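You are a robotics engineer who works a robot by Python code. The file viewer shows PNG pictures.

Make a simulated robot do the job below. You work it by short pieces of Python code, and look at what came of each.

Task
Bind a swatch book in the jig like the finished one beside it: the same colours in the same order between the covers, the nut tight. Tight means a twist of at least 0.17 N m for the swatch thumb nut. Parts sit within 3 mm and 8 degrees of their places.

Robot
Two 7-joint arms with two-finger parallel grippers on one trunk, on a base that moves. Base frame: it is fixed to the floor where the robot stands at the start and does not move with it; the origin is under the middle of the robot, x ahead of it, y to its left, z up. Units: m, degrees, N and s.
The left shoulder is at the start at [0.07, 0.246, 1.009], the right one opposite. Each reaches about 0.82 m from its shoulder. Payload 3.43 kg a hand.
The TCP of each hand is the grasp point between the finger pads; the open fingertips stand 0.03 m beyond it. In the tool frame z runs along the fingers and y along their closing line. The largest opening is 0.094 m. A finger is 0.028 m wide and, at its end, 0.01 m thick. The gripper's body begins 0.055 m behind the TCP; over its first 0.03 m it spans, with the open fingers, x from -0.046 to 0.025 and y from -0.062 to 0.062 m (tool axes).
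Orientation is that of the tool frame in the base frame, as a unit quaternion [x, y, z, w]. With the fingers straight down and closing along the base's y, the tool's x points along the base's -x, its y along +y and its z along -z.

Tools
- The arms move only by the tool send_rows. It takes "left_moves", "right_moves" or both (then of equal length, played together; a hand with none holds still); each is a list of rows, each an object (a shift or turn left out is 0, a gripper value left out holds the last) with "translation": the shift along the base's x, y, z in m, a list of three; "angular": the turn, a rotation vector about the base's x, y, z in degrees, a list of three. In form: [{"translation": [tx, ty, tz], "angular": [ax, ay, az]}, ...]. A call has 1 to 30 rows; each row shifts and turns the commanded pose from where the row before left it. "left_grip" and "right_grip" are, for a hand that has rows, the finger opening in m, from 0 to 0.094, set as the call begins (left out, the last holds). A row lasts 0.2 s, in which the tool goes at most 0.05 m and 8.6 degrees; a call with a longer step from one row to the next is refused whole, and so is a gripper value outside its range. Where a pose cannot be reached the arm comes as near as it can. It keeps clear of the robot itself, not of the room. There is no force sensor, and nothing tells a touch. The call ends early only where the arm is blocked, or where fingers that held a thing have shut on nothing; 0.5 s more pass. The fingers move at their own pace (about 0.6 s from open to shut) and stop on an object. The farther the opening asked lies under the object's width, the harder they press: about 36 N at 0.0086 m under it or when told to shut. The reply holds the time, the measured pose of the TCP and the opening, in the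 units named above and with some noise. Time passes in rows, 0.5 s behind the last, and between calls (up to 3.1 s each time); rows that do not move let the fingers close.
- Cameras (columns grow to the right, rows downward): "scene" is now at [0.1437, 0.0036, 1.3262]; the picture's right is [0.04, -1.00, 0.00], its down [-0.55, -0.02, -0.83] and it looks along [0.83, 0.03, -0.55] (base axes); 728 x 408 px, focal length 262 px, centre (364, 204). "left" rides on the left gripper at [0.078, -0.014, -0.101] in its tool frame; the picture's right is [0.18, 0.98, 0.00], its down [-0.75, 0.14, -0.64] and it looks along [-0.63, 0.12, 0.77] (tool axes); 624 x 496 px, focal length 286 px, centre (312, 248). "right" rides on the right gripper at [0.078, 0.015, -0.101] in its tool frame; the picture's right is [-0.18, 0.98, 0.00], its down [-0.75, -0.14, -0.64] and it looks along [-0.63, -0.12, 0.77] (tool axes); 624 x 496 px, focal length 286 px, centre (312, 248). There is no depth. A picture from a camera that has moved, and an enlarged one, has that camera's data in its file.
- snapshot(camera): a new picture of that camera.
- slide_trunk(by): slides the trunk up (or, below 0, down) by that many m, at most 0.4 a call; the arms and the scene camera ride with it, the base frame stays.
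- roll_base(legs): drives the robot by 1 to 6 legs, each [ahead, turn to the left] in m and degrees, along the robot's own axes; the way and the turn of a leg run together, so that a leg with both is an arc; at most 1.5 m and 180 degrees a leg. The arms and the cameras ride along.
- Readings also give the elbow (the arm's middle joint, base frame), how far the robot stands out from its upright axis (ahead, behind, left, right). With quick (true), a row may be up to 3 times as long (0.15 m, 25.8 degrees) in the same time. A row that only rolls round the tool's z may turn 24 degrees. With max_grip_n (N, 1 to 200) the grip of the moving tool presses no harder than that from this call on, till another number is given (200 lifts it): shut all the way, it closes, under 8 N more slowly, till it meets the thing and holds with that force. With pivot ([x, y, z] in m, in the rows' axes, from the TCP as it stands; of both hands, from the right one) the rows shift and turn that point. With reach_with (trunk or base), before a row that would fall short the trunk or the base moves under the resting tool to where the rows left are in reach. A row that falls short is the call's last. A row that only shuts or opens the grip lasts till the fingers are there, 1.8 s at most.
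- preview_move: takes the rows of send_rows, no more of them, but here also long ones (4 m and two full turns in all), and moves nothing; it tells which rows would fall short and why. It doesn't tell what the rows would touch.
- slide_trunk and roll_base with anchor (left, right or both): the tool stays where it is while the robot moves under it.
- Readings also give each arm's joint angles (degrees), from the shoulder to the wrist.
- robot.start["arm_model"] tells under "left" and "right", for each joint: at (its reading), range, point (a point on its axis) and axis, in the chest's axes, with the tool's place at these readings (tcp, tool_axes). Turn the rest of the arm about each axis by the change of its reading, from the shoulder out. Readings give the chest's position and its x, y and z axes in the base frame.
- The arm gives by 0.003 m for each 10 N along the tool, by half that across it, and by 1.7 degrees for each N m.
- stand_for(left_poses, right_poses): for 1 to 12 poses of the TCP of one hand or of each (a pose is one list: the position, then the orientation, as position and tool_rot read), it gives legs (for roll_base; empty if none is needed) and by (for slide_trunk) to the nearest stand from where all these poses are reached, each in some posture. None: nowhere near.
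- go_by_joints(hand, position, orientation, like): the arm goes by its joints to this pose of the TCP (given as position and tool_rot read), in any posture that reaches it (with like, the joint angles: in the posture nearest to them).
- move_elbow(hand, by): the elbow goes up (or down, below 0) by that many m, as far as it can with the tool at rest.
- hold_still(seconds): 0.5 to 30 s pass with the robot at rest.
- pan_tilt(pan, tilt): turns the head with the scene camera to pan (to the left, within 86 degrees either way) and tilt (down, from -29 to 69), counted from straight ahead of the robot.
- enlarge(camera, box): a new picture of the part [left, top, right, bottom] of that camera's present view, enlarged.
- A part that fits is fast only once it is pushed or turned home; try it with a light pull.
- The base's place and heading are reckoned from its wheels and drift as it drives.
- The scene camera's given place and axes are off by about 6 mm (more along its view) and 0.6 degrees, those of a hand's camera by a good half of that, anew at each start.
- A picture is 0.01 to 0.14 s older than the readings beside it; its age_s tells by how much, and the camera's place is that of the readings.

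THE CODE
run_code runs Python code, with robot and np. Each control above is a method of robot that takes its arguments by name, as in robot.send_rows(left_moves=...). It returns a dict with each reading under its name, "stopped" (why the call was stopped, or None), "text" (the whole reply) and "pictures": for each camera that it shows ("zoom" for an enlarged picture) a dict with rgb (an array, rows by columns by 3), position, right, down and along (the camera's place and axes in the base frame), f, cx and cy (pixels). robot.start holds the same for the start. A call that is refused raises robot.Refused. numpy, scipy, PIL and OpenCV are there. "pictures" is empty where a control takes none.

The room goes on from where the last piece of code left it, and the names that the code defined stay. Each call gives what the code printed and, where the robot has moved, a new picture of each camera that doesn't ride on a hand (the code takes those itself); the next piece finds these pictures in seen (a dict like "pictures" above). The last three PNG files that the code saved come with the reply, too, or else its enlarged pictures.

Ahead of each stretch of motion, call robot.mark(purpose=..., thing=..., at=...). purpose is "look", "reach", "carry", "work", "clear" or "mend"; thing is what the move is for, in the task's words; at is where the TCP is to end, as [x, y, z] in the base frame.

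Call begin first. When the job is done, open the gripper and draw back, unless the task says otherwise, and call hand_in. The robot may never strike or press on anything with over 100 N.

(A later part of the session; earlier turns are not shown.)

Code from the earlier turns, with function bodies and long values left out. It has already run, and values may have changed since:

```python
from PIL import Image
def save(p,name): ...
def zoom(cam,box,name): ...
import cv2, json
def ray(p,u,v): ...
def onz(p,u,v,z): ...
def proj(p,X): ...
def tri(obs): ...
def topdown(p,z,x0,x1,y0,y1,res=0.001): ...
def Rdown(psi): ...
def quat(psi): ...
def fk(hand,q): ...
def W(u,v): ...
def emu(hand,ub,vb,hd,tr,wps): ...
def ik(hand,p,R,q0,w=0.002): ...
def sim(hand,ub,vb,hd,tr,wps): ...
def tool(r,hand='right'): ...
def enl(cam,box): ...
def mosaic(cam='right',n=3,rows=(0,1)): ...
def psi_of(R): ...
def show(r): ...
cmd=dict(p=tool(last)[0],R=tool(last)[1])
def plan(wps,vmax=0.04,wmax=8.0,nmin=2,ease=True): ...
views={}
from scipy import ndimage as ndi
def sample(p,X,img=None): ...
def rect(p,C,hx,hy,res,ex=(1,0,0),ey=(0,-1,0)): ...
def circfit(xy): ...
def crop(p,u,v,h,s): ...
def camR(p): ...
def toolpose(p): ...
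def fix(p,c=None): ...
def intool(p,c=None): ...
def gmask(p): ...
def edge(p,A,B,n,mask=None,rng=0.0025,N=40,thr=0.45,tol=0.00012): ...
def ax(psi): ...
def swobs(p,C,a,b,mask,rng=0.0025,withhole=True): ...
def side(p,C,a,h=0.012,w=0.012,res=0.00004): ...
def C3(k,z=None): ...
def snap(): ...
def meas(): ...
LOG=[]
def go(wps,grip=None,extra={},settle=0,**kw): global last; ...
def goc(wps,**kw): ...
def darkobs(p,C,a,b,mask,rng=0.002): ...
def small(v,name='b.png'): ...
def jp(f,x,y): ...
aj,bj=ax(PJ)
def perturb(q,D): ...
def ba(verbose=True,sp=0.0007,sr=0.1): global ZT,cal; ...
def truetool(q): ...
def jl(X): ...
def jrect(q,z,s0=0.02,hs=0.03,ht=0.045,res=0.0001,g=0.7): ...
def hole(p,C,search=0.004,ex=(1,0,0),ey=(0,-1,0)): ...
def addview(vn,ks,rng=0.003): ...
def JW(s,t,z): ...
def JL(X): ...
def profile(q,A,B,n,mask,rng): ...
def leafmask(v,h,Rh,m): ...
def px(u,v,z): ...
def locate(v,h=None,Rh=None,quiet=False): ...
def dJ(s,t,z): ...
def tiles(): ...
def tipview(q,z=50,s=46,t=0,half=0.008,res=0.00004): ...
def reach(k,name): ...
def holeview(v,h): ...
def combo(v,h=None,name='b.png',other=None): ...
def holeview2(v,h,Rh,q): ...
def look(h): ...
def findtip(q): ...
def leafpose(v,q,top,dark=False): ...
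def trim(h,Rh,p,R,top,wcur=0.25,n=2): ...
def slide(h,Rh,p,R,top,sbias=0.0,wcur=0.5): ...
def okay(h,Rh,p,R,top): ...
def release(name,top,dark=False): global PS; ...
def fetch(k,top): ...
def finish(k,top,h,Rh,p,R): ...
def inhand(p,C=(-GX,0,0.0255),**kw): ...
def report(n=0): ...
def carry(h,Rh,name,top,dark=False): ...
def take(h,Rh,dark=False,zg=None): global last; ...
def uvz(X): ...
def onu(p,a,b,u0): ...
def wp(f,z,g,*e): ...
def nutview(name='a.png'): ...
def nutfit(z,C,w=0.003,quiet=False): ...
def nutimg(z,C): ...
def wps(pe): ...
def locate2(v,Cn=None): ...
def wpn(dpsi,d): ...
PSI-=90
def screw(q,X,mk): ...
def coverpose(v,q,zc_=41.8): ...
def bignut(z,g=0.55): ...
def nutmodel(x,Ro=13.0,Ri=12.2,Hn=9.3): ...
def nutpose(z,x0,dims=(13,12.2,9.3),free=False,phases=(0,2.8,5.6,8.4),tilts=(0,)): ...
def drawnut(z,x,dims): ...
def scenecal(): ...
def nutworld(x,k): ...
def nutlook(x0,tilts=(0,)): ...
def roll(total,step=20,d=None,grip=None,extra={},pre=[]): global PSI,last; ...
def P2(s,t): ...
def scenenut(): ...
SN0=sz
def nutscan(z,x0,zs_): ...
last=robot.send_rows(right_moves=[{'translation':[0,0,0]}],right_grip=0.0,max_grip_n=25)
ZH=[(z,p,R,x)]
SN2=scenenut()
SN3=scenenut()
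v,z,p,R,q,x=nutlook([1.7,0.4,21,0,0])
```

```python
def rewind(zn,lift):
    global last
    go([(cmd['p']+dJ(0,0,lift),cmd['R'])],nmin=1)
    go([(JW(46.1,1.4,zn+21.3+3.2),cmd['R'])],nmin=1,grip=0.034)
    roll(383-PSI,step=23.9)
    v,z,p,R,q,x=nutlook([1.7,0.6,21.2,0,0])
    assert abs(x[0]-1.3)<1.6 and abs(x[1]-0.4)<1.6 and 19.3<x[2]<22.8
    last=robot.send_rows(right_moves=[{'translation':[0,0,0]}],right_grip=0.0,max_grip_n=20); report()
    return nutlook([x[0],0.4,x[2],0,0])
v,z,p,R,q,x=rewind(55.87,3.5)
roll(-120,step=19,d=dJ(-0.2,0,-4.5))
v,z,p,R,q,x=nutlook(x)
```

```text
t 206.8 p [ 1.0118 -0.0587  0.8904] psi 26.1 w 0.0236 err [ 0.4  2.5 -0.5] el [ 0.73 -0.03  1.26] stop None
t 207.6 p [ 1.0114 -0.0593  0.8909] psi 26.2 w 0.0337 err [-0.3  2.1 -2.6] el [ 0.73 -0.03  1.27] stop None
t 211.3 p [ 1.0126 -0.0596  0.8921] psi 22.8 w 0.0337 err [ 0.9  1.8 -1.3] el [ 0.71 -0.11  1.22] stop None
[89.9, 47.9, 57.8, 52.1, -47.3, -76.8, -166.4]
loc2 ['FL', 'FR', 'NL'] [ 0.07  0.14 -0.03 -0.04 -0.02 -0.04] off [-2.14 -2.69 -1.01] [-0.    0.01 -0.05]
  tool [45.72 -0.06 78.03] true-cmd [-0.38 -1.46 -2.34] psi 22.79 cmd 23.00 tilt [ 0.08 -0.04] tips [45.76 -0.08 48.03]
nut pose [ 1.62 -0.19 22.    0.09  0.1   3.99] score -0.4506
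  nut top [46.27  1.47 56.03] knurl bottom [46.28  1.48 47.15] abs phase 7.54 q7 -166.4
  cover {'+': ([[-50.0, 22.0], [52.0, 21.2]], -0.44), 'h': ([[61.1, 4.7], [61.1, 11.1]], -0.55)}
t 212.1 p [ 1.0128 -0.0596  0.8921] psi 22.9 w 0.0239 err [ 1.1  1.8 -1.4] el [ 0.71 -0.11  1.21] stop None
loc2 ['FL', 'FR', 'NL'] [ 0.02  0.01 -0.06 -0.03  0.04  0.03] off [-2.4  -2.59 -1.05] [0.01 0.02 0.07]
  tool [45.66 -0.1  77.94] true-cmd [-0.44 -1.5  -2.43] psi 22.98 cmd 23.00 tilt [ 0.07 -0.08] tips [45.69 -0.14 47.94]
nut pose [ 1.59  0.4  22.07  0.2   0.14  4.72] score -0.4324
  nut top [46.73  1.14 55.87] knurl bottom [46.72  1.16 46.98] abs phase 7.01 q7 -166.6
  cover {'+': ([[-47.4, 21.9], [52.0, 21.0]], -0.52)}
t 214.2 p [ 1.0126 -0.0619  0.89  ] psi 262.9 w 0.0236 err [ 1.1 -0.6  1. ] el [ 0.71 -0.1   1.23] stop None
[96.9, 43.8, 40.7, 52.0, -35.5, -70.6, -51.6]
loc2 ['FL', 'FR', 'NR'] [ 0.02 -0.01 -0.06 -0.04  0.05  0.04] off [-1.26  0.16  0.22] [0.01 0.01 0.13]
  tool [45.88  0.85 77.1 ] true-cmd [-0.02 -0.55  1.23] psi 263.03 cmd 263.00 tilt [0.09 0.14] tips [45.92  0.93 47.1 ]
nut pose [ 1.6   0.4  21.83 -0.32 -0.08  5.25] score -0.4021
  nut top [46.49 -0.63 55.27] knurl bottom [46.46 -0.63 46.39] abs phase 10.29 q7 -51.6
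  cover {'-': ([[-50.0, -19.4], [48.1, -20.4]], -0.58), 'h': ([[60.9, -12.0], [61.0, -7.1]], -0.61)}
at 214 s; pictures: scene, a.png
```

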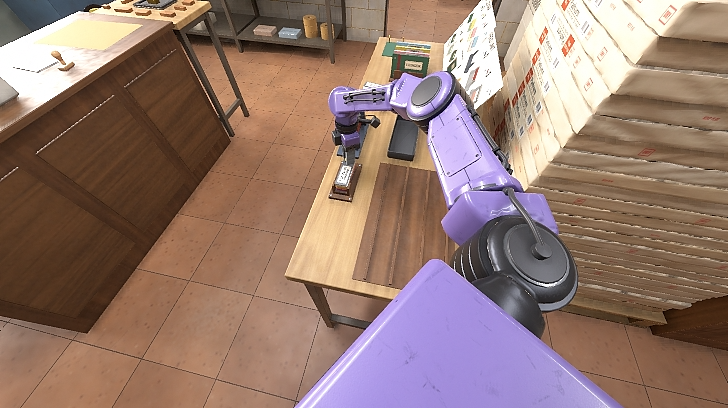

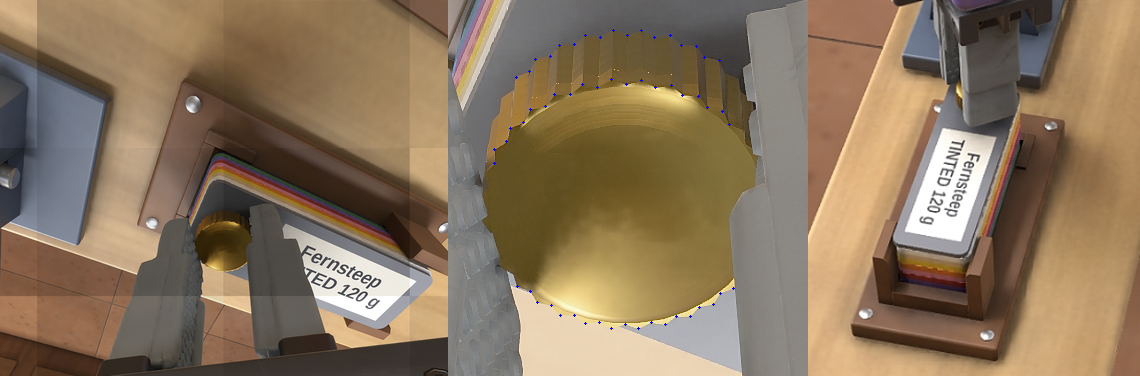

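```python
def slipped(a,b): return (b[5]-a[5]+5.625)%11.25-5.625
for ang in (-120,-117):
    x0=x.copy(); roll(ang,step=19,d=dJ(0,0,-0.33)); v,z,p,R,q,x=nutlook(x); print('slip',slipped(x0,x))
    if abs(slipped(x0,x))>1.5 or (psi_of(R)-PSI+180)%360-180>0.6: break
```

```text
t 216.3 p [ 1.0102 -0.0606  0.8905] psi 142.7 w 0.0236 err [-1.4  0.7  1.8] el [ 0.72 -0.07  1.25] stop None
[102.6, 36.3, 20.8, 52.1, -17.7, -64.2, 60.3]
loc2 [] [] off [-0.5 -1.2 -0.5] [0. 0. 0.]
  tool [44.86 -0.25 76.88] true-cmd [-1.04 -1.65  1.34] psi 142.72 cmd 143.00 tilt [ 0.22 -0.1 ] tips [44.98 -0.3  46.88]
nut pose [ 1.58  0.43 21.65  0.02  0.29  5.6 ] score -0.4318
  nut top [43.34  0.01 55.22] knurl bottom [43.33 -0.01 46.34] abs phase 2.13 q7 60.3
  cover {'+': ([[-30.6, 20.6], [26.2, 19.8]], -0.76), '-': ([[-35.8, -19.8], [27.5, -20.1]], -0.3)}
slip 0.3479629676978204
t 218.4 p [ 1.0124 -0.0585  0.89  ] psi 26.0 w 0.0236 err [0.8 2.8 1.7] el [ 0.73 -0.03  1.27] stop None
[104.7, 25.4, -1.6, 52.2, 10.1, -59.6, 163.9]
loc2 ['FL', 'FR', 'NL'] [ 0.01 -0.01 -0.05 -0.01  0.05  0.04] off [-2.51 -3.33 -0.72] [0.01 0.02 0.29]
  tool [45.31 -0.37 76.24] true-cmd [-0.59 -1.77  1.03] psi 26.32 cmd 26.00 tilt [0.17 0.33] tips [45.39 -0.2  46.24]
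nut pose [ 1.69  0.42 21.36  0.04 -0.2   5.81] score -0.4798
  nut top [46.39  1.16 54.89] knurl bottom [46.4   1.19 46.01] abs phase 9.26 q7 163.9
  cover {'+': ([[-33.2, 21.9], [52.0, 21.1]], -0.52)}
slip 0.21058856358621014
at 218 s; pictures: scene, a.png
```

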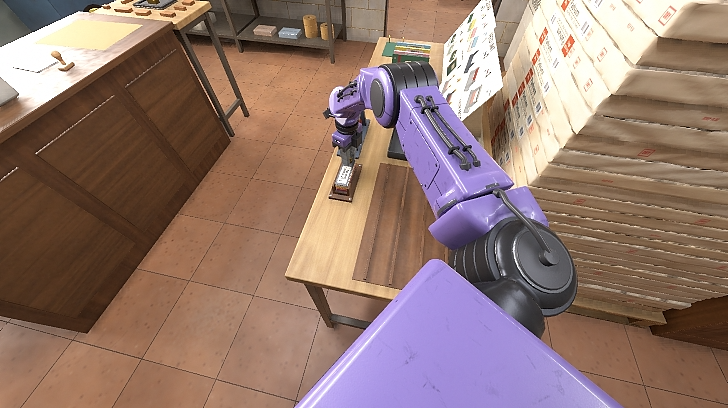

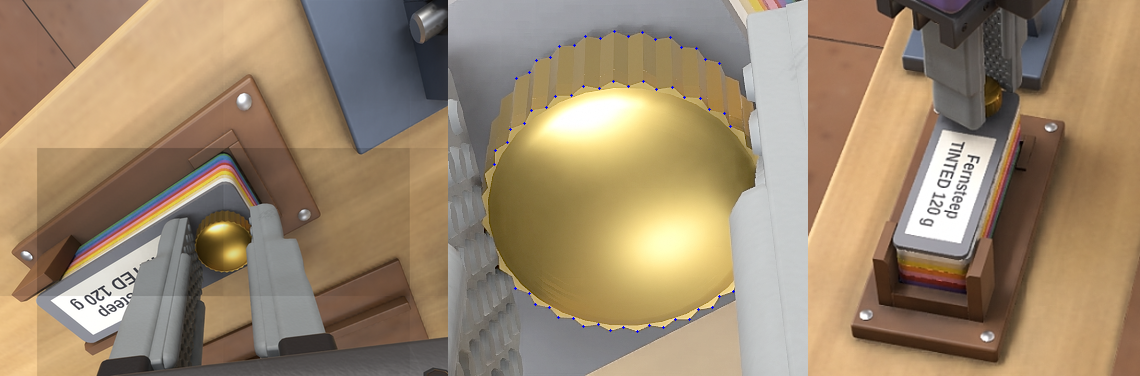

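```python
def twist(L):
    Rf=fk('right',L['q'])[1]; return [round(float((psi_of(L[k])-psi_of(Rf)-15.4+180)%360-180),2) for k in ('R','R2')]+[round(float((psi_of(Rf)+15.4-psi_of(L['cR'])+180)%360-180),2)]
print([(round(psi_of(L['cR'])),twist(L)) for L in LOG[-14:]])
v,z,p,R,q,x=rewind(54.6,2.8)
for ang,dz in ((-120,-4.3),(-120,-0.3),(-117,-0.3)):
    x0=x.copy(); roll(ang,step=17,d=dJ(0,0,dz)); v,z,p,R,q,x=nutlook(x); print('slip',slipped(x0,x),'twist',twist(LOG[-1]))
    if abs(slipped(x0,x))>1.5 or (psi_of(R)-PSI+180)%360-180>0.6: break
```

```text
[(23, [-0.16, -0.05, -0.22]), (23, [-0.12, -0.3, -0.33]), (23, [-0.14, -0.31, -0.32]), (23, [-0.19, -0.21, -0.42]), (294, [-0.1, -0.15, -0.02]), (200, [-0.06, -0.15, -0.04]), (26, [-0.13, -0.11, 0.35]), (26, [-0.11, -0.11, 0.23]), (26, [0.0, -0.06, 0.19]), (23, [-0.1, -0.1, -0.06]), (23, [-0.17, -0.12, 0.08]), (263, [0.03, -0.09, -0.12]), (143, [-0.25, -0.16, -0.03]), (26, [-0.12, -0.12, 0.14])]
t 218.9 p [ 1.0124 -0.0585  0.8901] psi 25.9 w 0.0236 err [ 0.8  2.8 -1.1] el [ 0.73 -0.03  1.27] stop None
t 219.5 p [ 1.0108 -0.0602  0.8904] psi 25.9 w 0.0335 err [-0.9  1.2 -1.8] el [ 0.73 -0.03  1.27] stop None
t 223.2 p [ 1.012  -0.0611  0.891 ] psi 22.9 w 0.0335 err [ 0.3  0.3 -1.2] el [ 0.71 -0.11  1.21] stop None
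[89.5, 48.1, 58.6, 52.1, -47.9, -77.0, -166.3]
loc2 ['FL', 'FR', 'NL'] [ 0.04  0.08  0.01 -0.03 -0.04 -0.03] off [-2.56 -1.86 -1.06] [-0.02  0.   -0.09]
  tool [45.38 -1.18 76.86] true-cmd [-0.72 -2.58 -2.24] psi 22.83 cmd 23.00 tilt [ 0.08 -0.03] tips [45.42 -1.19 46.86]
nut pose [ 3.94  0.84 18.88 -3.95  2.24 -2.52] score -0.2308
  nut top [47.85  2.01 57.99] knurl bottom [48.56  2.06 49.13] abs phase 2.85 q7 -166.3
  cover {'+': ([[-50.0, 21.8], [52.0, 21.0]], -0.46)}
Traceback (most recent call last):
  File "code92", line 5, in <module>
    v,z,p,R,q,x=rewind(54.6,2.8)
                ~~~~~~^^^^^^^^^^
  File "code90", line 8, in rewind
    assert abs(x[0]-1.3)<1.6 and abs(x[1]-0.4)<1.6 and 19.3<x[2]<22.8
           ^^^^^^^^^^^^^^^^^^^^^^^^^^^^^^^^^^^^^^^^^^^^^^^^^^^^^^^^^^
AssertionError
at 223 s; pictures: scene, a.png
```

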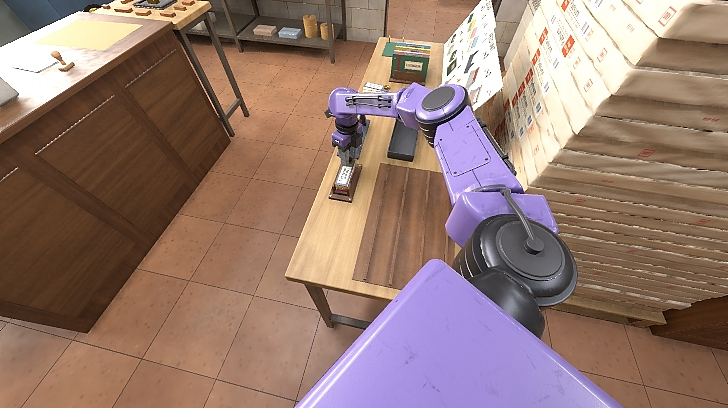

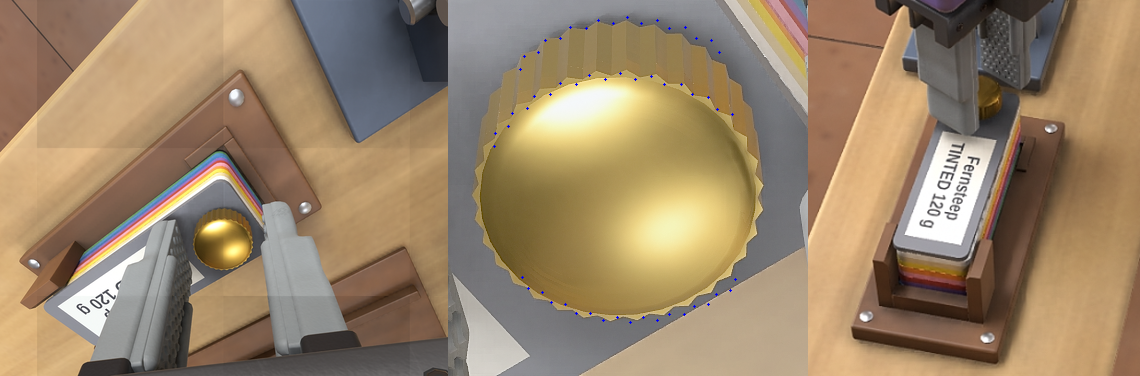

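```python
NUTJ=np.array([46.4,1.16,54.89])
def nutlook2():
    v=tiles(); p,R,q=locate2(v); g=R.T@(JW(*NUTJ)-p)*1000; return nutlook([*g,0,0])
go([(cmd['p']+dJ(0.1,0.6,-0.3),cmd['R'])],nmin=1)
last=robot.send_rows(right_moves=[{'translation':[0,0,0]}],right_grip=0.0,max_grip_n=20); report()
v=tiles(); p,R,q=locate2(v); g=R.T@(JW(*NUTJ)-p)*1000; v,z,p,R,q,x=nutlook([g[0],0.4,g[2],0,0])
assert abs(x[0]-1.4)<1.3
for ang,dz in ((-120,-4.0),(-120,-0.3),(-117,-0.3)):
    x0=x.copy(); roll(ang,step=17,d=dJ(0,-0.5 if dz<-1 else 0,dz)); v,z,p,R,q,x=nutlook(x); print('slip',slipped(x0,x),'twist',twist(LOG[-1]))
    if abs(slipped(x0,x))>1.5 or (psi_of(R)-PSI+180)%360-180>0.6: break
```

```text
t 223.8 p [ 1.0116 -0.0593  0.8903] psi 22.8 w 0.0335 err [-0.6  1.8 -1.6] el [ 0.71 -0.12  1.21] stop None
t 224.6 p [ 1.0118 -0.059   0.89  ] psi 22.8 w 0.024 err [-0.4  2.  -1.9] el [ 0.71 -0.11  1.21] stop None
loc2 ['FL', 'FR', 'NL'] [ 0.02  0.03 -0.07 -0.05  0.05  0.03] off [-1.9  -3.05 -1.04] [0.02 0.02 0.09]
  tool [45.22 -0.42 75.87] true-cmd [-0.98 -2.42 -2.93] psi 22.85 cmd 23.00 tilt [ 0.09 -0.03] tips [45.26 -0.44 45.87]
loc2 ['FL', 'FR', 'NL'] [ 0.02  0.03 -0.07 -0.04  0.05  0.03] off [-1.9  -3.05 -1.04] [0.02 0.02 0.09]
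  tool [45.22 -0.42 75.87] true-cmd [-0.98 -2.42 -2.93] psi 22.85 cmd 23.00 tilt [ 0.09 -0.03] tips [45.27 -0.44 45.87]
nut pose [ 1.94  0.4  20.86  0.04  0.14  2.8 ] score -0.4447
  nut top [46.44  1.15 55.01] knurl bottom [46.46  1.17 46.13] abs phase 8.80 q7 -166.4
  cover {'+': ([[-48.7, 22.0], [52.0, 21.0]], -0.59), '-': ([[26.2, -19.7], [33.9, -19.8]], -0.54)}
t 227.1 p [ 1.012  -0.0617  0.8892] psi 262.7 w 0.0238 err [ 0.2 -0.3  1.3] el [ 0.72 -0.1   1.23] stop None
[96.8, 44.0, 40.8, 52.4, -36.0, -70.0, -51.4]
loc2 ['FL', 'FR', 'NR'] [ 0.05  0.03 -0.09 -0.06  0.03  0.01] off [-1.13  0.47 -0.98] [0.01 0.02 0.05]
  tool [45.29  0.92 75.1 ] true-cmd [-0.91 -0.58  0.3 ] psi 262.73 cmd 263.00 tilt [0.3  0.22] tips [45.45  1.03 45.1 ]
nut pose [ 1.88  0.38 20.54 -0.53  0.08  4.25] score -0.3908
  nut top [46.15 -0.77 54.55] knurl bottom [46.13 -0.79 45.67] abs phase 10.98 q7 -51.4
  cover {'-': ([[-50.0, -19.4], [0.4, -19.9]], -0.64), 'h': ([[60.3, -12.0], [60.8, -8.1]], -8.45)}
slip 1.447221765035521 twist [-0.04, -0.02, -0.28]
t 229.4 p [ 1.0116 -0.0615  0.8892] psi 143.0 w 0.0238 err [-0.2 -0.   1.6] el [ 0.72 -0.07  1.25] stop None
[101.4, 36.2, 21.2, 50.8, -16.8, -64.5, 59.4]
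loc2 [] [] off [-0.5 -1.2 -0.5] [0. 0. 0.]
  tool [46.48  0.08 75.58] true-cmd [ 0.28 -1.42  1.08] psi 143.05 cmd 143.00 tilt [-0.11  0.19] tips [46.43  0.18 45.58]
nut pose [ 1.88  0.4  20.52  0.11 -0.12  4.9 ] score -0.4193
  nut top [44.54  0.39 55.06] knurl bottom [44.54  0.41 46.18] abs phase 3.15 q7 59.4
  cover {'+': ([[-29.3, 21.1], [27.5, 20.3]], -0.83), '-': ([[-34.5, -19.5], [30.1, -19.9]], -0.39)}
slip 0.6445250295389986 twist [-0.01, -0.0, 0.06]
t 231.6 p [ 1.0112 -0.0601  0.8878] psi 26.3 w 0.0238 err [-0.7  1.3  0.5] el [ 0.73 -0.03  1.26] stop None
[104.5, 26.0, -0.5, 52.0, 8.7, -59.6, 164.2]
loc2 ['FL', 'FR', 'NL'] [ 0.01 -0.   -0.05 -0.02  0.06  0.03] off [-1.56 -2.19 -0.59] [0.01 0.02 0.16]
  tool [45.26 -0.78 74.18] true-cmd [-0.94 -2.28 -0.02] psi 26.49 cmd 26.00 tilt [0.15 0.33] tips [45.34 -0.61 44.18]
nut pose [ 1.93  0.41 20.39  0.04 -0.24  5.07] score -0.4831
  nut top [46.41  0.98 53.8 ] knurl bottom [46.41  1.   44.92] abs phase 10.18 q7 164.2
  cover {'+': ([[-48.7, 22.1], [52.0, 21.0]], -0.62)}
slip 0.16854009264941894 twist [-0.03, -0.01, 0.36]
at 232 s; pictures: scene, a.png
```

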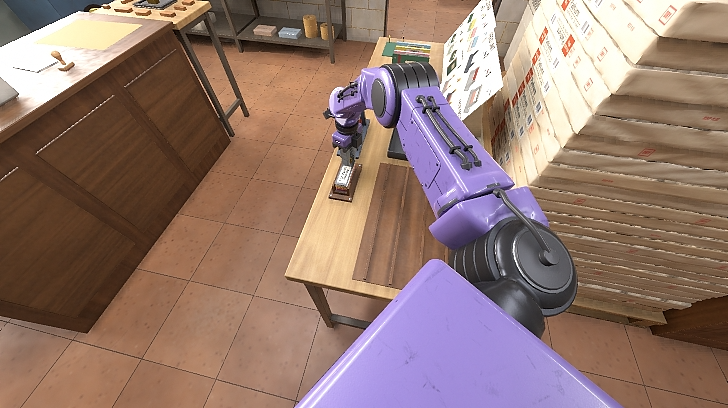

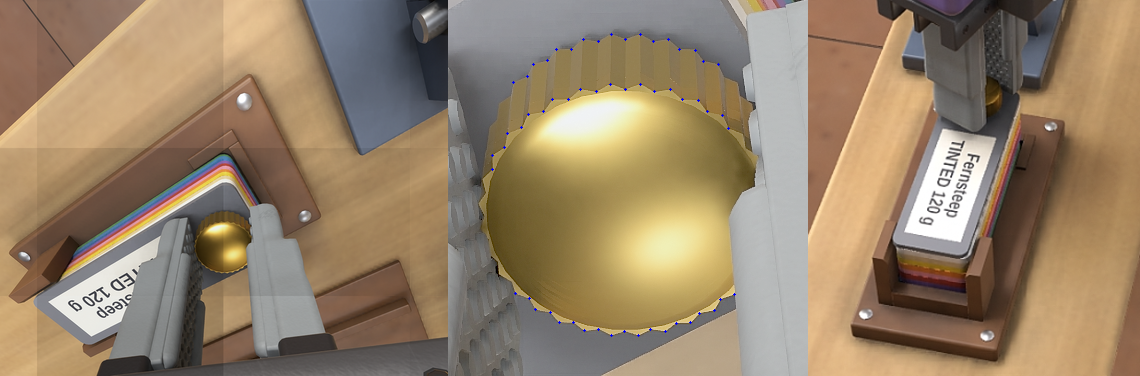

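```python
def rewind(nutj,lift,zt=22.0):
    global last
    go([(cmd['p']+dJ(0,0,lift),cmd['R'])],nmin=1)
    go([(JW(46.2,1.9,nutj[2]+zt+2.7),cmd['R'])],nmin=1,grip=0.034)
    roll(383-PSI,step=23.9)
    v=tiles(); p,R,q=locate2(v); g=R.T@(JW(*nutj)-p)*1000; print('nut in hand',g)
    assert abs(g[0]-1.5)<1.3 and abs(g[1]-0.4)<1.6 and zt-1.5<g[2]<zt+1.5
    last=robot.send_rows(right_moves=[{'translation':[0,0,0]}],right_grip=0.0,max_grip_n=20); report()
    return nutlook([g[0],0.4,g[2],0,0])
def labelangle(v,q):
    im,G=rect(q,JW(-10,0,42),0.06,0.06,0.0002,-aj,-bj); f=im.astype(float); mk=sample(q,G,gmask(v).astype(np.float32))>0.1
    uv=proj(q,G); mk|=(uv[...,1]<8); mk=ndi.binary_dilation(mk,iterations=4)
    g=np.log(f.mean(2)+20); gx=ndi.gaussian_filter(g,1.5,order=(0,1)); gy=-ndi.gaussian_filter(g,1.5,order=(1,0))
    wh=(f.min(2)>190)&(np.abs(f[...,0]-f[...,2])<45); wh=ndi.binary_fill_holes(ndi.binary_closing(wh,iterations=8)); wh=ndi.binary_opening(wh,iterations=8); b=wh&~ndi.binary_erosion(wh)&~mk
    P=np.array([JL(X)[:2] for X in G[b]])-[46.4,0.3]
    if len(P)<50: return None
    ang=np.arange(-30,30,0.1); sc=[np.exp(-((np.abs(-P[:,0]*np.sin(a)+P[:,1]*np.cos(a))-15)/1.0)**2).sum() for a in np.radians(ang)]
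    return round(float(ang[np.argmax(sc)]),1),round(float(max(sc)))
print(labelangle(v,q))
def screwon(steps,x):
    for i,ang in enumerate(steps):
        x0=x.copy(); roll(ang,step=17,d=dJ(0,-0.5,-3.7) if PSI>380 else dJ(0,0,ang/360)); v,z,p,R,q,x=nutlook(x); la=labelangle(v,q); print('slip',slipped(x0,x),'twist',twist(LOG[-1]),'label',la)
        if not -1.5<slipped(x0,x)<2 or twist(LOG[-1])[0]>0.2 or (psi_of(R)-PSI+180)%360-180>0.7 or (la and la[1]>60 and abs(la[0])>2.5): print('STOP'); break
    return v,z,p,R,q,x
v,z,p,R,q,x=rewind([46.41,0.98,53.85],2.0)
v,z,p,R,q,x=screwon((-60,-60,-60,-60,-60,-57),x)
```

```text
(-0.4, 207)
t 232.2 p [ 1.0115 -0.0599  0.8883] psi 25.8 w 0.0238 err [-0.4  1.5 -1. ] el [ 0.73 -0.03  1.27] stop None
t 233.0 p [ 1.0115 -0.0604  0.8907] psi 25.8 w 0.0338 err [-0.6  0.7 -1. ] el [ 0.73 -0.03  1.27] stop None
t 236.8 p [ 1.0128 -0.0597  0.8904] psi 22.8 w 0.0338 err [ 0.7  1.4 -1.2] el [ 0.71 -0.11  1.21] stop None
[88.9, 47.7, 59.2, 51.2, -47.7, -77.5, -166.3]
loc2 ['FL', 'FR', 'NL'] [ 0.04  0.04 -0.01 -0.01 -0.02 -0.01] off [-1.95 -2.2  -1.01] [-0.01  0.   -0.02]
  tool [45.79  0.51 76.33] true-cmd [-0.41 -1.39 -2.22] psi 22.83 cmd 23.00 tilt [-0.05 -0.13] tips [45.76  0.44 46.33]
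nut in hand [ 0.7461  0.3569 22.4743]
t 238.2 p [ 1.0128 -0.0597  0.8903] psi 22.8 w 0.0237 err [ 0.7  1.4 -1.4] el [ 0.71 -0.11  1.21] stop None
loc2 ['FL', 'FR', 'NL'] [ 0.02  0.03 -0.   -0.02 -0.01  0.  ] off [-2.14 -2.29 -1.13] [-0.01  0.01 -0.  ]
  tool [45.7   0.26 76.04] true-cmd [-0.5  -1.64 -2.51] psi 22.85 cmd 23.00 tilt [-0.06 -0.15] tips [45.67  0.19 46.04]
nut pose [ 1.29  0.36 22.15 -0.07  0.25  2.23] score -0.4345
  nut top [46.56  1.22 53.89] knurl bottom [46.57  1.22 45.  ] abs phase 9.37 q7 -166.3
  cover {'+': ([[-34.5, 21.9], [52.0, 21.3]], -0.38), '-': ([[27.5, -19.4], [35.2, -19.5]], -0.48)}
t 239.9 p [ 1.0117 -0.0597  0.8895] psi 322.9 w 0.0242 err [-0.   1.7  1.5] el [ 0.71 -0.11  1.22] stop None
[92.5, 46.6, 51.1, 52.3, -43.4, -73.6, -108.5]
loc2 ['FL', 'FR'] [ 0.18 -0.05 -0.13  0.06] off [-1.92 -1.43 -1.19] [0.   0.   0.06]
  tool [44.51  0.24 75.18] true-cmd [-1.69 -1.16  0.33] psi 322.95 cmd 323.00 tilt [0.23 0.19] tips [44.63  0.34 45.19]
nut pose [ 2.01  0.43 21.52 -0.17 -0.22 12.03] score -0.3855
  nut top [46.64  0.05 53.67] knurl bottom [46.64  0.05 44.79] abs phase 7.16 q7 -108.5
  cover {'h': ([[61.7, -6.8], [62.1, 10.5]], -1.12)}
slip -1.4461360641488028 twist [-0.21, -0.18, 0.1] label (29.9, 10)
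t 241.5 p [ 1.0138 -0.0616  0.8866] psi 263.0 w 0.0241 err [ 2.  -0.1 -1.2] el [ 0.72 -0.1   1.23] stop None
[95.6, 43.6, 42.3, 50.9, -35.8, -71.4, -51.6]
loc2 ['FL', 'FR', 'NR'] [ 0.03  0.   -0.07 -0.05  0.05  0.03] off [-1.84  0.68 -0.  ] [0.01 0.02 0.1 ]
  tool [45.8   1.92 73.54] true-cmd [-0.4   0.52 -1.14] psi 263.09 cmd 263.00 tilt [-0.17 -0.08] tips [45.71  1.87 43.54]
nut pose [ 1.73  0.44 19.69 -0.43  0.61  7.19] score -0.4007
  nut top [46.37  0.21 53.85] knurl bottom [46.34  0.08 44.96] abs phase 8.41 q7 -51.6
  cover {'-': ([[-50.0, -18.5], [52.0, -19.4]], -0.52), 'h': ([[60.5, -12.0], [60.5, -7.7]], -0.49)}
slip -4.845214080779355 twist [0.03, -0.02, -0.04] label (-0.9, 217)
STOP
at 241 s; pictures: scene, a.png
```

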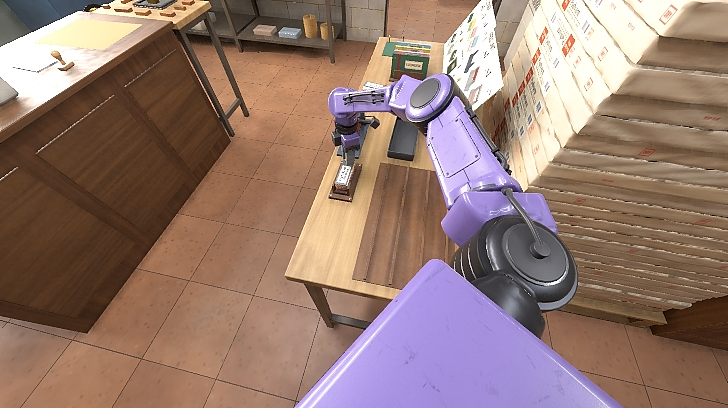

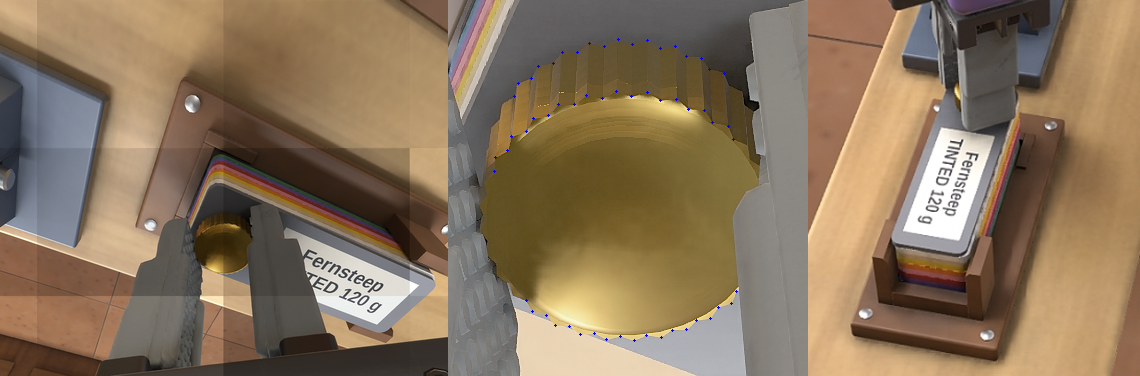

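```python
last=robot.send_rows(right_moves=[{'translation':[0,0,0]}],right_grip=0.0,max_grip_n=34); report()
v,z,p,R,q,x=nutlook(x); print(twist(LOG[-1])); x0=x.copy(); ZT0=z
rows=[{'translation':dJ(0,-0.2,0.1).tolist(),'angular':[0,0,-7]}]*4
last=robot.send_rows(right_moves=rows); PSI-=28; cmd['R']=Rdown(PSI); cmd['p']=cmd['p']+4*dJ(0,-0.2,0.1); report(); print(last['right_joint angles'])
v,z,p,R,q,x=nutlook(x); print('slip',slipped(x0,x),'twist',twist(LOG[-1]),'label',labelangle(v,q))
```

```text
t 242.5 p [ 1.014  -0.0616  0.8866] psi 263.0 w 0.0237 err [ 2.2 -0.1 -1.2] el [ 0.72 -0.09  1.23] stop None
loc2 ['FL', 'FR', 'NR'] [ 0.02  0.06 -0.01 -0.02  0.   -0.05] off [-1.92  0.66  0.01] [ 0.03  0.06 -0.04]
  tool [45.98  1.97 73.52] true-cmd [-0.22  0.57 -1.17] psi 262.96 cmd 263.00 tilt [-0.21 -0.05] tips [45.87  1.94 43.52]
nut pose [ 1.71  0.41 19.67 -0.41  0.72  6.93] score -0.3972
  nut top [46.54  0.31 53.85] knurl bottom [46.51  0.18 44.97] abs phase 8.53 q7 -51.6
  cover {'-': ([[-50.0, -18.6], [52.0, -19.3]], -0.4), 'h': ([[60.6, -12.0], [60.7, -7.7]], -1.17)}
[0.02, -0.04, -0.02]
t 243.8 p [ 1.0112 -0.0622  0.8869] psi 234.9 w 0.0235 err [-0.  -0.1 -1.2] el [ 0.72 -0.09  1.24] stop None
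[98.3, 42.4, 36.0, 52.1, -31.9, -68.5, -25.4]
loc2 ['FR', 'NR'] [-0.02 -0.04  0.02  0.03] off [-0.13  0.15 -0.77] [ 0.   -0.01  0.04]
  tool [46.01  0.56 73.09] true-cmd [-0.19 -0.04 -1.99] psi 234.94 cmd 235.00 tilt [0.06 0.14] tips [46.04  0.63 43.09]
nut pose [ 2.09  0.41 19.46 -0.17  0.22  0.19] score -0.4130
  nut top [45.87 -1.52 53.62] knurl bottom [45.86 -1.53 44.74] abs phase 9.75 q7 -25.4
  cover {'+': ([[-50.0, 20.7], [49.4, 18.6]], -1.24), '-': ([[-50.0, -19.2], [52.0, -21.2]], -1.1)}
slip 4.505430071420706 twist [0.1, -0.03, -0.2] label (0.0, 390)
at 244 s; pictures: scene, a.png
```

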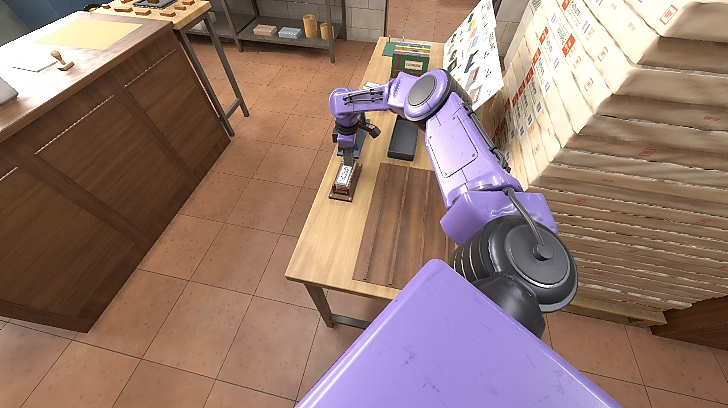

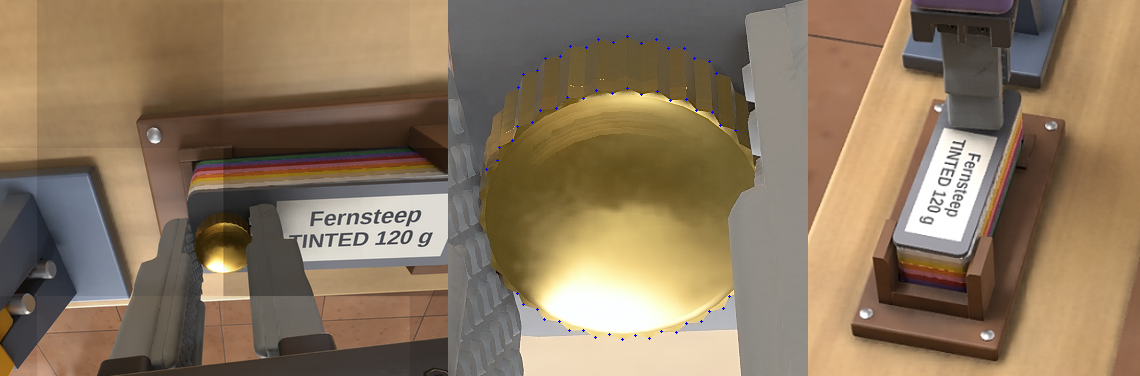

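```python
def tight(ang,n,d):
    global last,PSI
    rows=[{'translation':(d/n).tolist(),'angular':[0,0,ang/n]}]*n
    last=robot.send_rows(right_moves=rows); PSI+=ang; cmd['R']=Rdown(PSI); cmd['p']=cmd['p']+d; report(); print(last['right_joint angles'])
x0=x.copy(); tight(-17,3,dJ(0.1,0.6,0.7))
v,z,p,R,q,x=nutlook(x); print('slip',slipped(x0,x),'twist',twist(LOG[-1]),'label',labelangle(v,q))
```

```text
t 245.2 p [ 1.0127 -0.062   0.8862] psi 218.6 w 0.0235 err [ 0.9 -0.3 -2.7] el [ 0.72 -0.09  1.24] stop None
[97.8, 41.9, 35.9, 51.6, -31.6, -68.5, -9.2]
loc2 ['FR', 'NR'] [-0.01 -0.01  0.02  0.  ] off [-1.09  0.17 -0.02] [0.01 0.01 0.01]
  tool [46.23  1.01 73.1 ] true-cmd [-0.07 -0.19 -2.69] psi 218.64 cmd 218.00 tilt [ 0.18 -0.03] tips [46.32  0.99 43.1 ]
nut pose [ 2.47  0.4  19.56 -0.1   0.12  3.17] score -0.4001
  nut top [45.48 -1.38 53.53] knurl bottom [45.49 -1.4  44.65] abs phase 1.73 q7 -9.2
  cover {'+': ([[-50.0, 20.7], [0.4, 19.7]], -1.09), '-': ([[-50.0, -19.2], [50.7, -21.1]], -1.1)}
slip 2.981023983127958 twist [0.03, -0.17, 0.6] label (-0.1, 280)
at 245 s; pictures: scene, a.png
```

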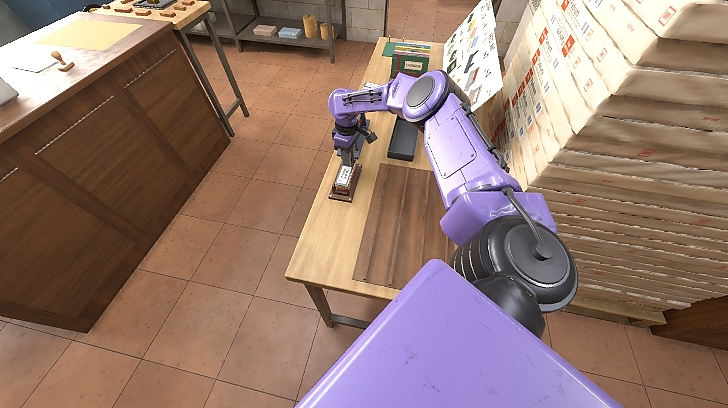

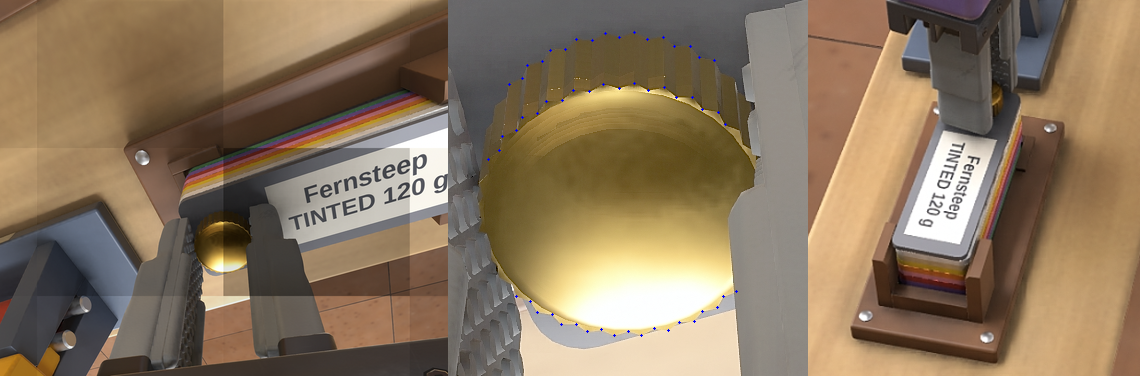

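```python
p0=cmd['p'].copy(); E=p0+dJ(-30,-20,115)
robot.mark(purpose='clear',thing='swatch thumb nut',at=E.tolist())
go([(p0+dJ(0,0,0.3),cmd['R'],1.5),(p0+dJ(0,0,30),cmd['R'],2),(E,cmd['R'],3)],grip=0.07,ease=False,settle=1)
views['end']=v=tiles(); p,R,q=locate2(v); coverpose(v,q)
im,_=rect(q,JW(0,0,41.8),0.085,0.055,0.00014,aj,bj); im=np.ascontiguousarray((255*(im/255.)**0.8).astype(np.uint8)); Hh,Ww=im.shape[:2]
cv2.rectangle(im,(int(Ww/2-60/0.14),int(Hh/2-20/0.14)),(int(Ww/2+60/0.14),int(Hh/2+20/0.14)),(0,255,255),1); Image.fromarray(im).save('a.png')
save(enl('scene',[306,152,396,204]),'b.png'); save(enl('scene',[320,30,520,170]),'c.png')
```

```text
t 247.8 p [ 0.9762 -0.0593  1.0017] psi 217.7 w 0.07 err [ 0.2 -2.6 -2.2] el [ 0.67 -0.14  1.32] stop None
loc2 ['FL', 'FR', 'NL', 'NR'] [-0.05 -0.   -0.01 -0.04  0.03  0.05  0.02 -0.02] off [-0.58  1.13 -0.15] [ 0.01 -0.01  0.05]
  tool [ 16.94 -20.15 188.47] true-cmd [ 0.64 -1.35 -2.31] psi 217.79 cmd 218.00 tilt [0.06 0.03] tips [ 16.97 -20.13 158.47]
  cover {'+': ([[-50.0, 20.8], [52.0, 18.9]], -1.1), '-': ([[-50.0, -19.2], [52.0, -21.1]], -1.07)}
at 248 s; pictures: scene, a.png, b.png, c.png
```

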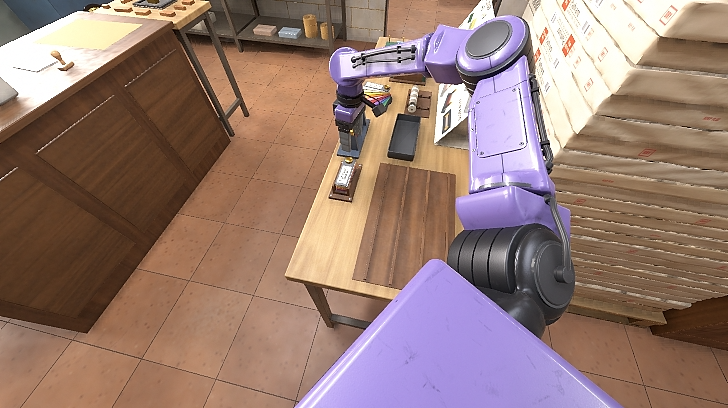

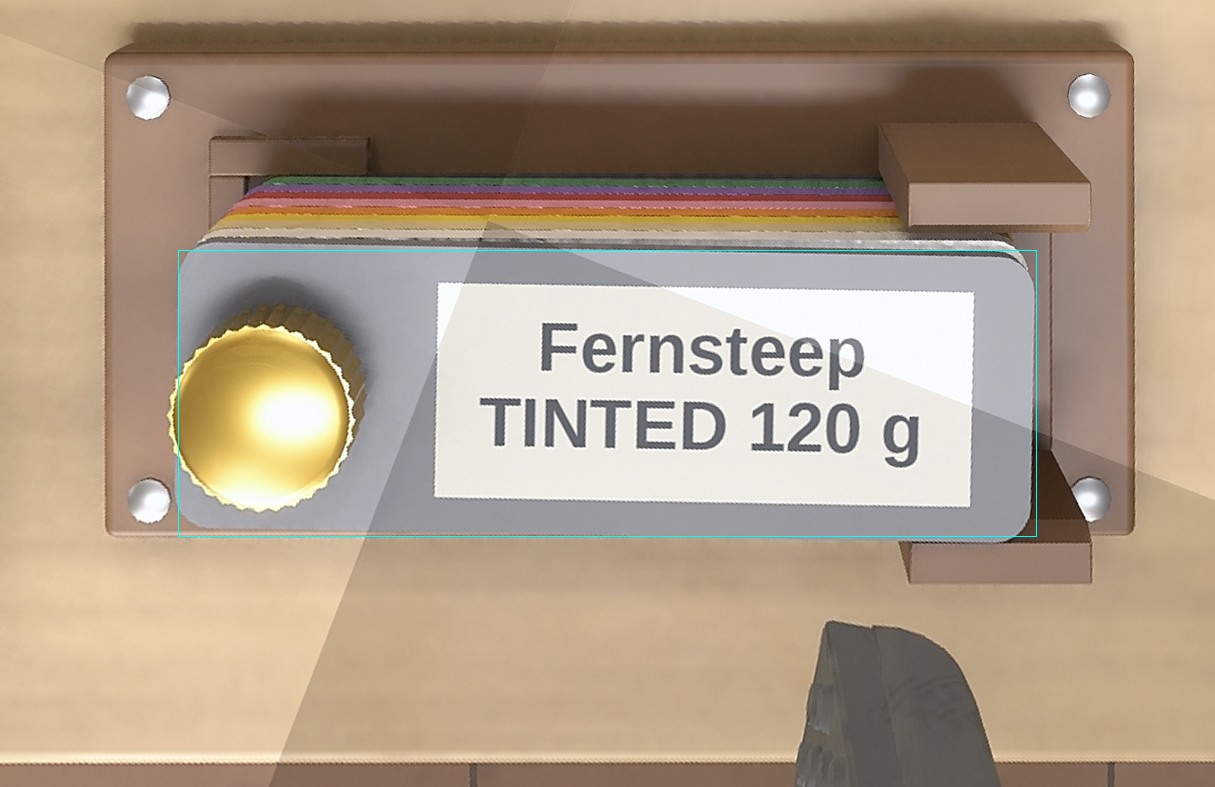

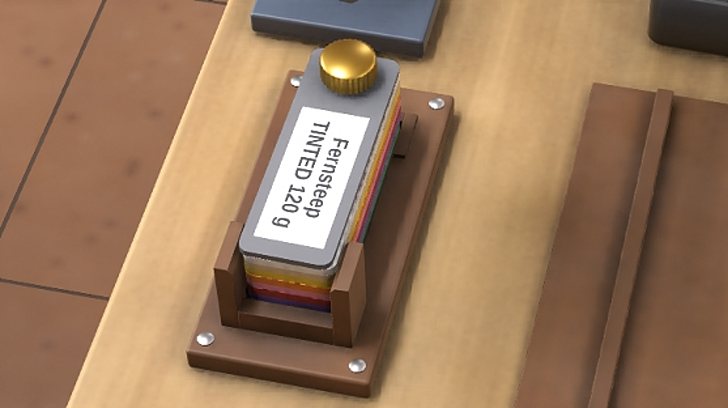

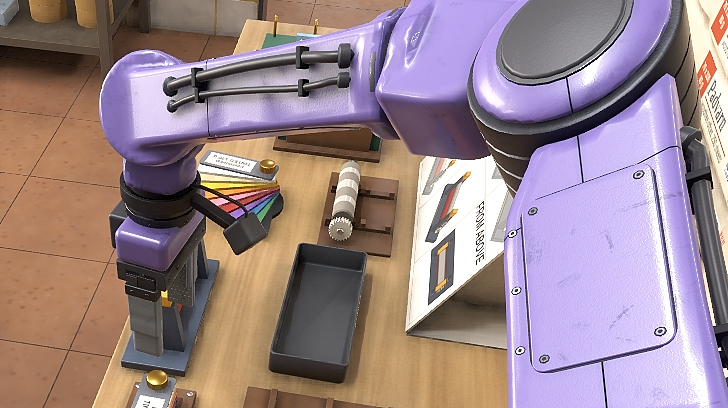

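Request:
hand_in()

```text
Handed in.
```

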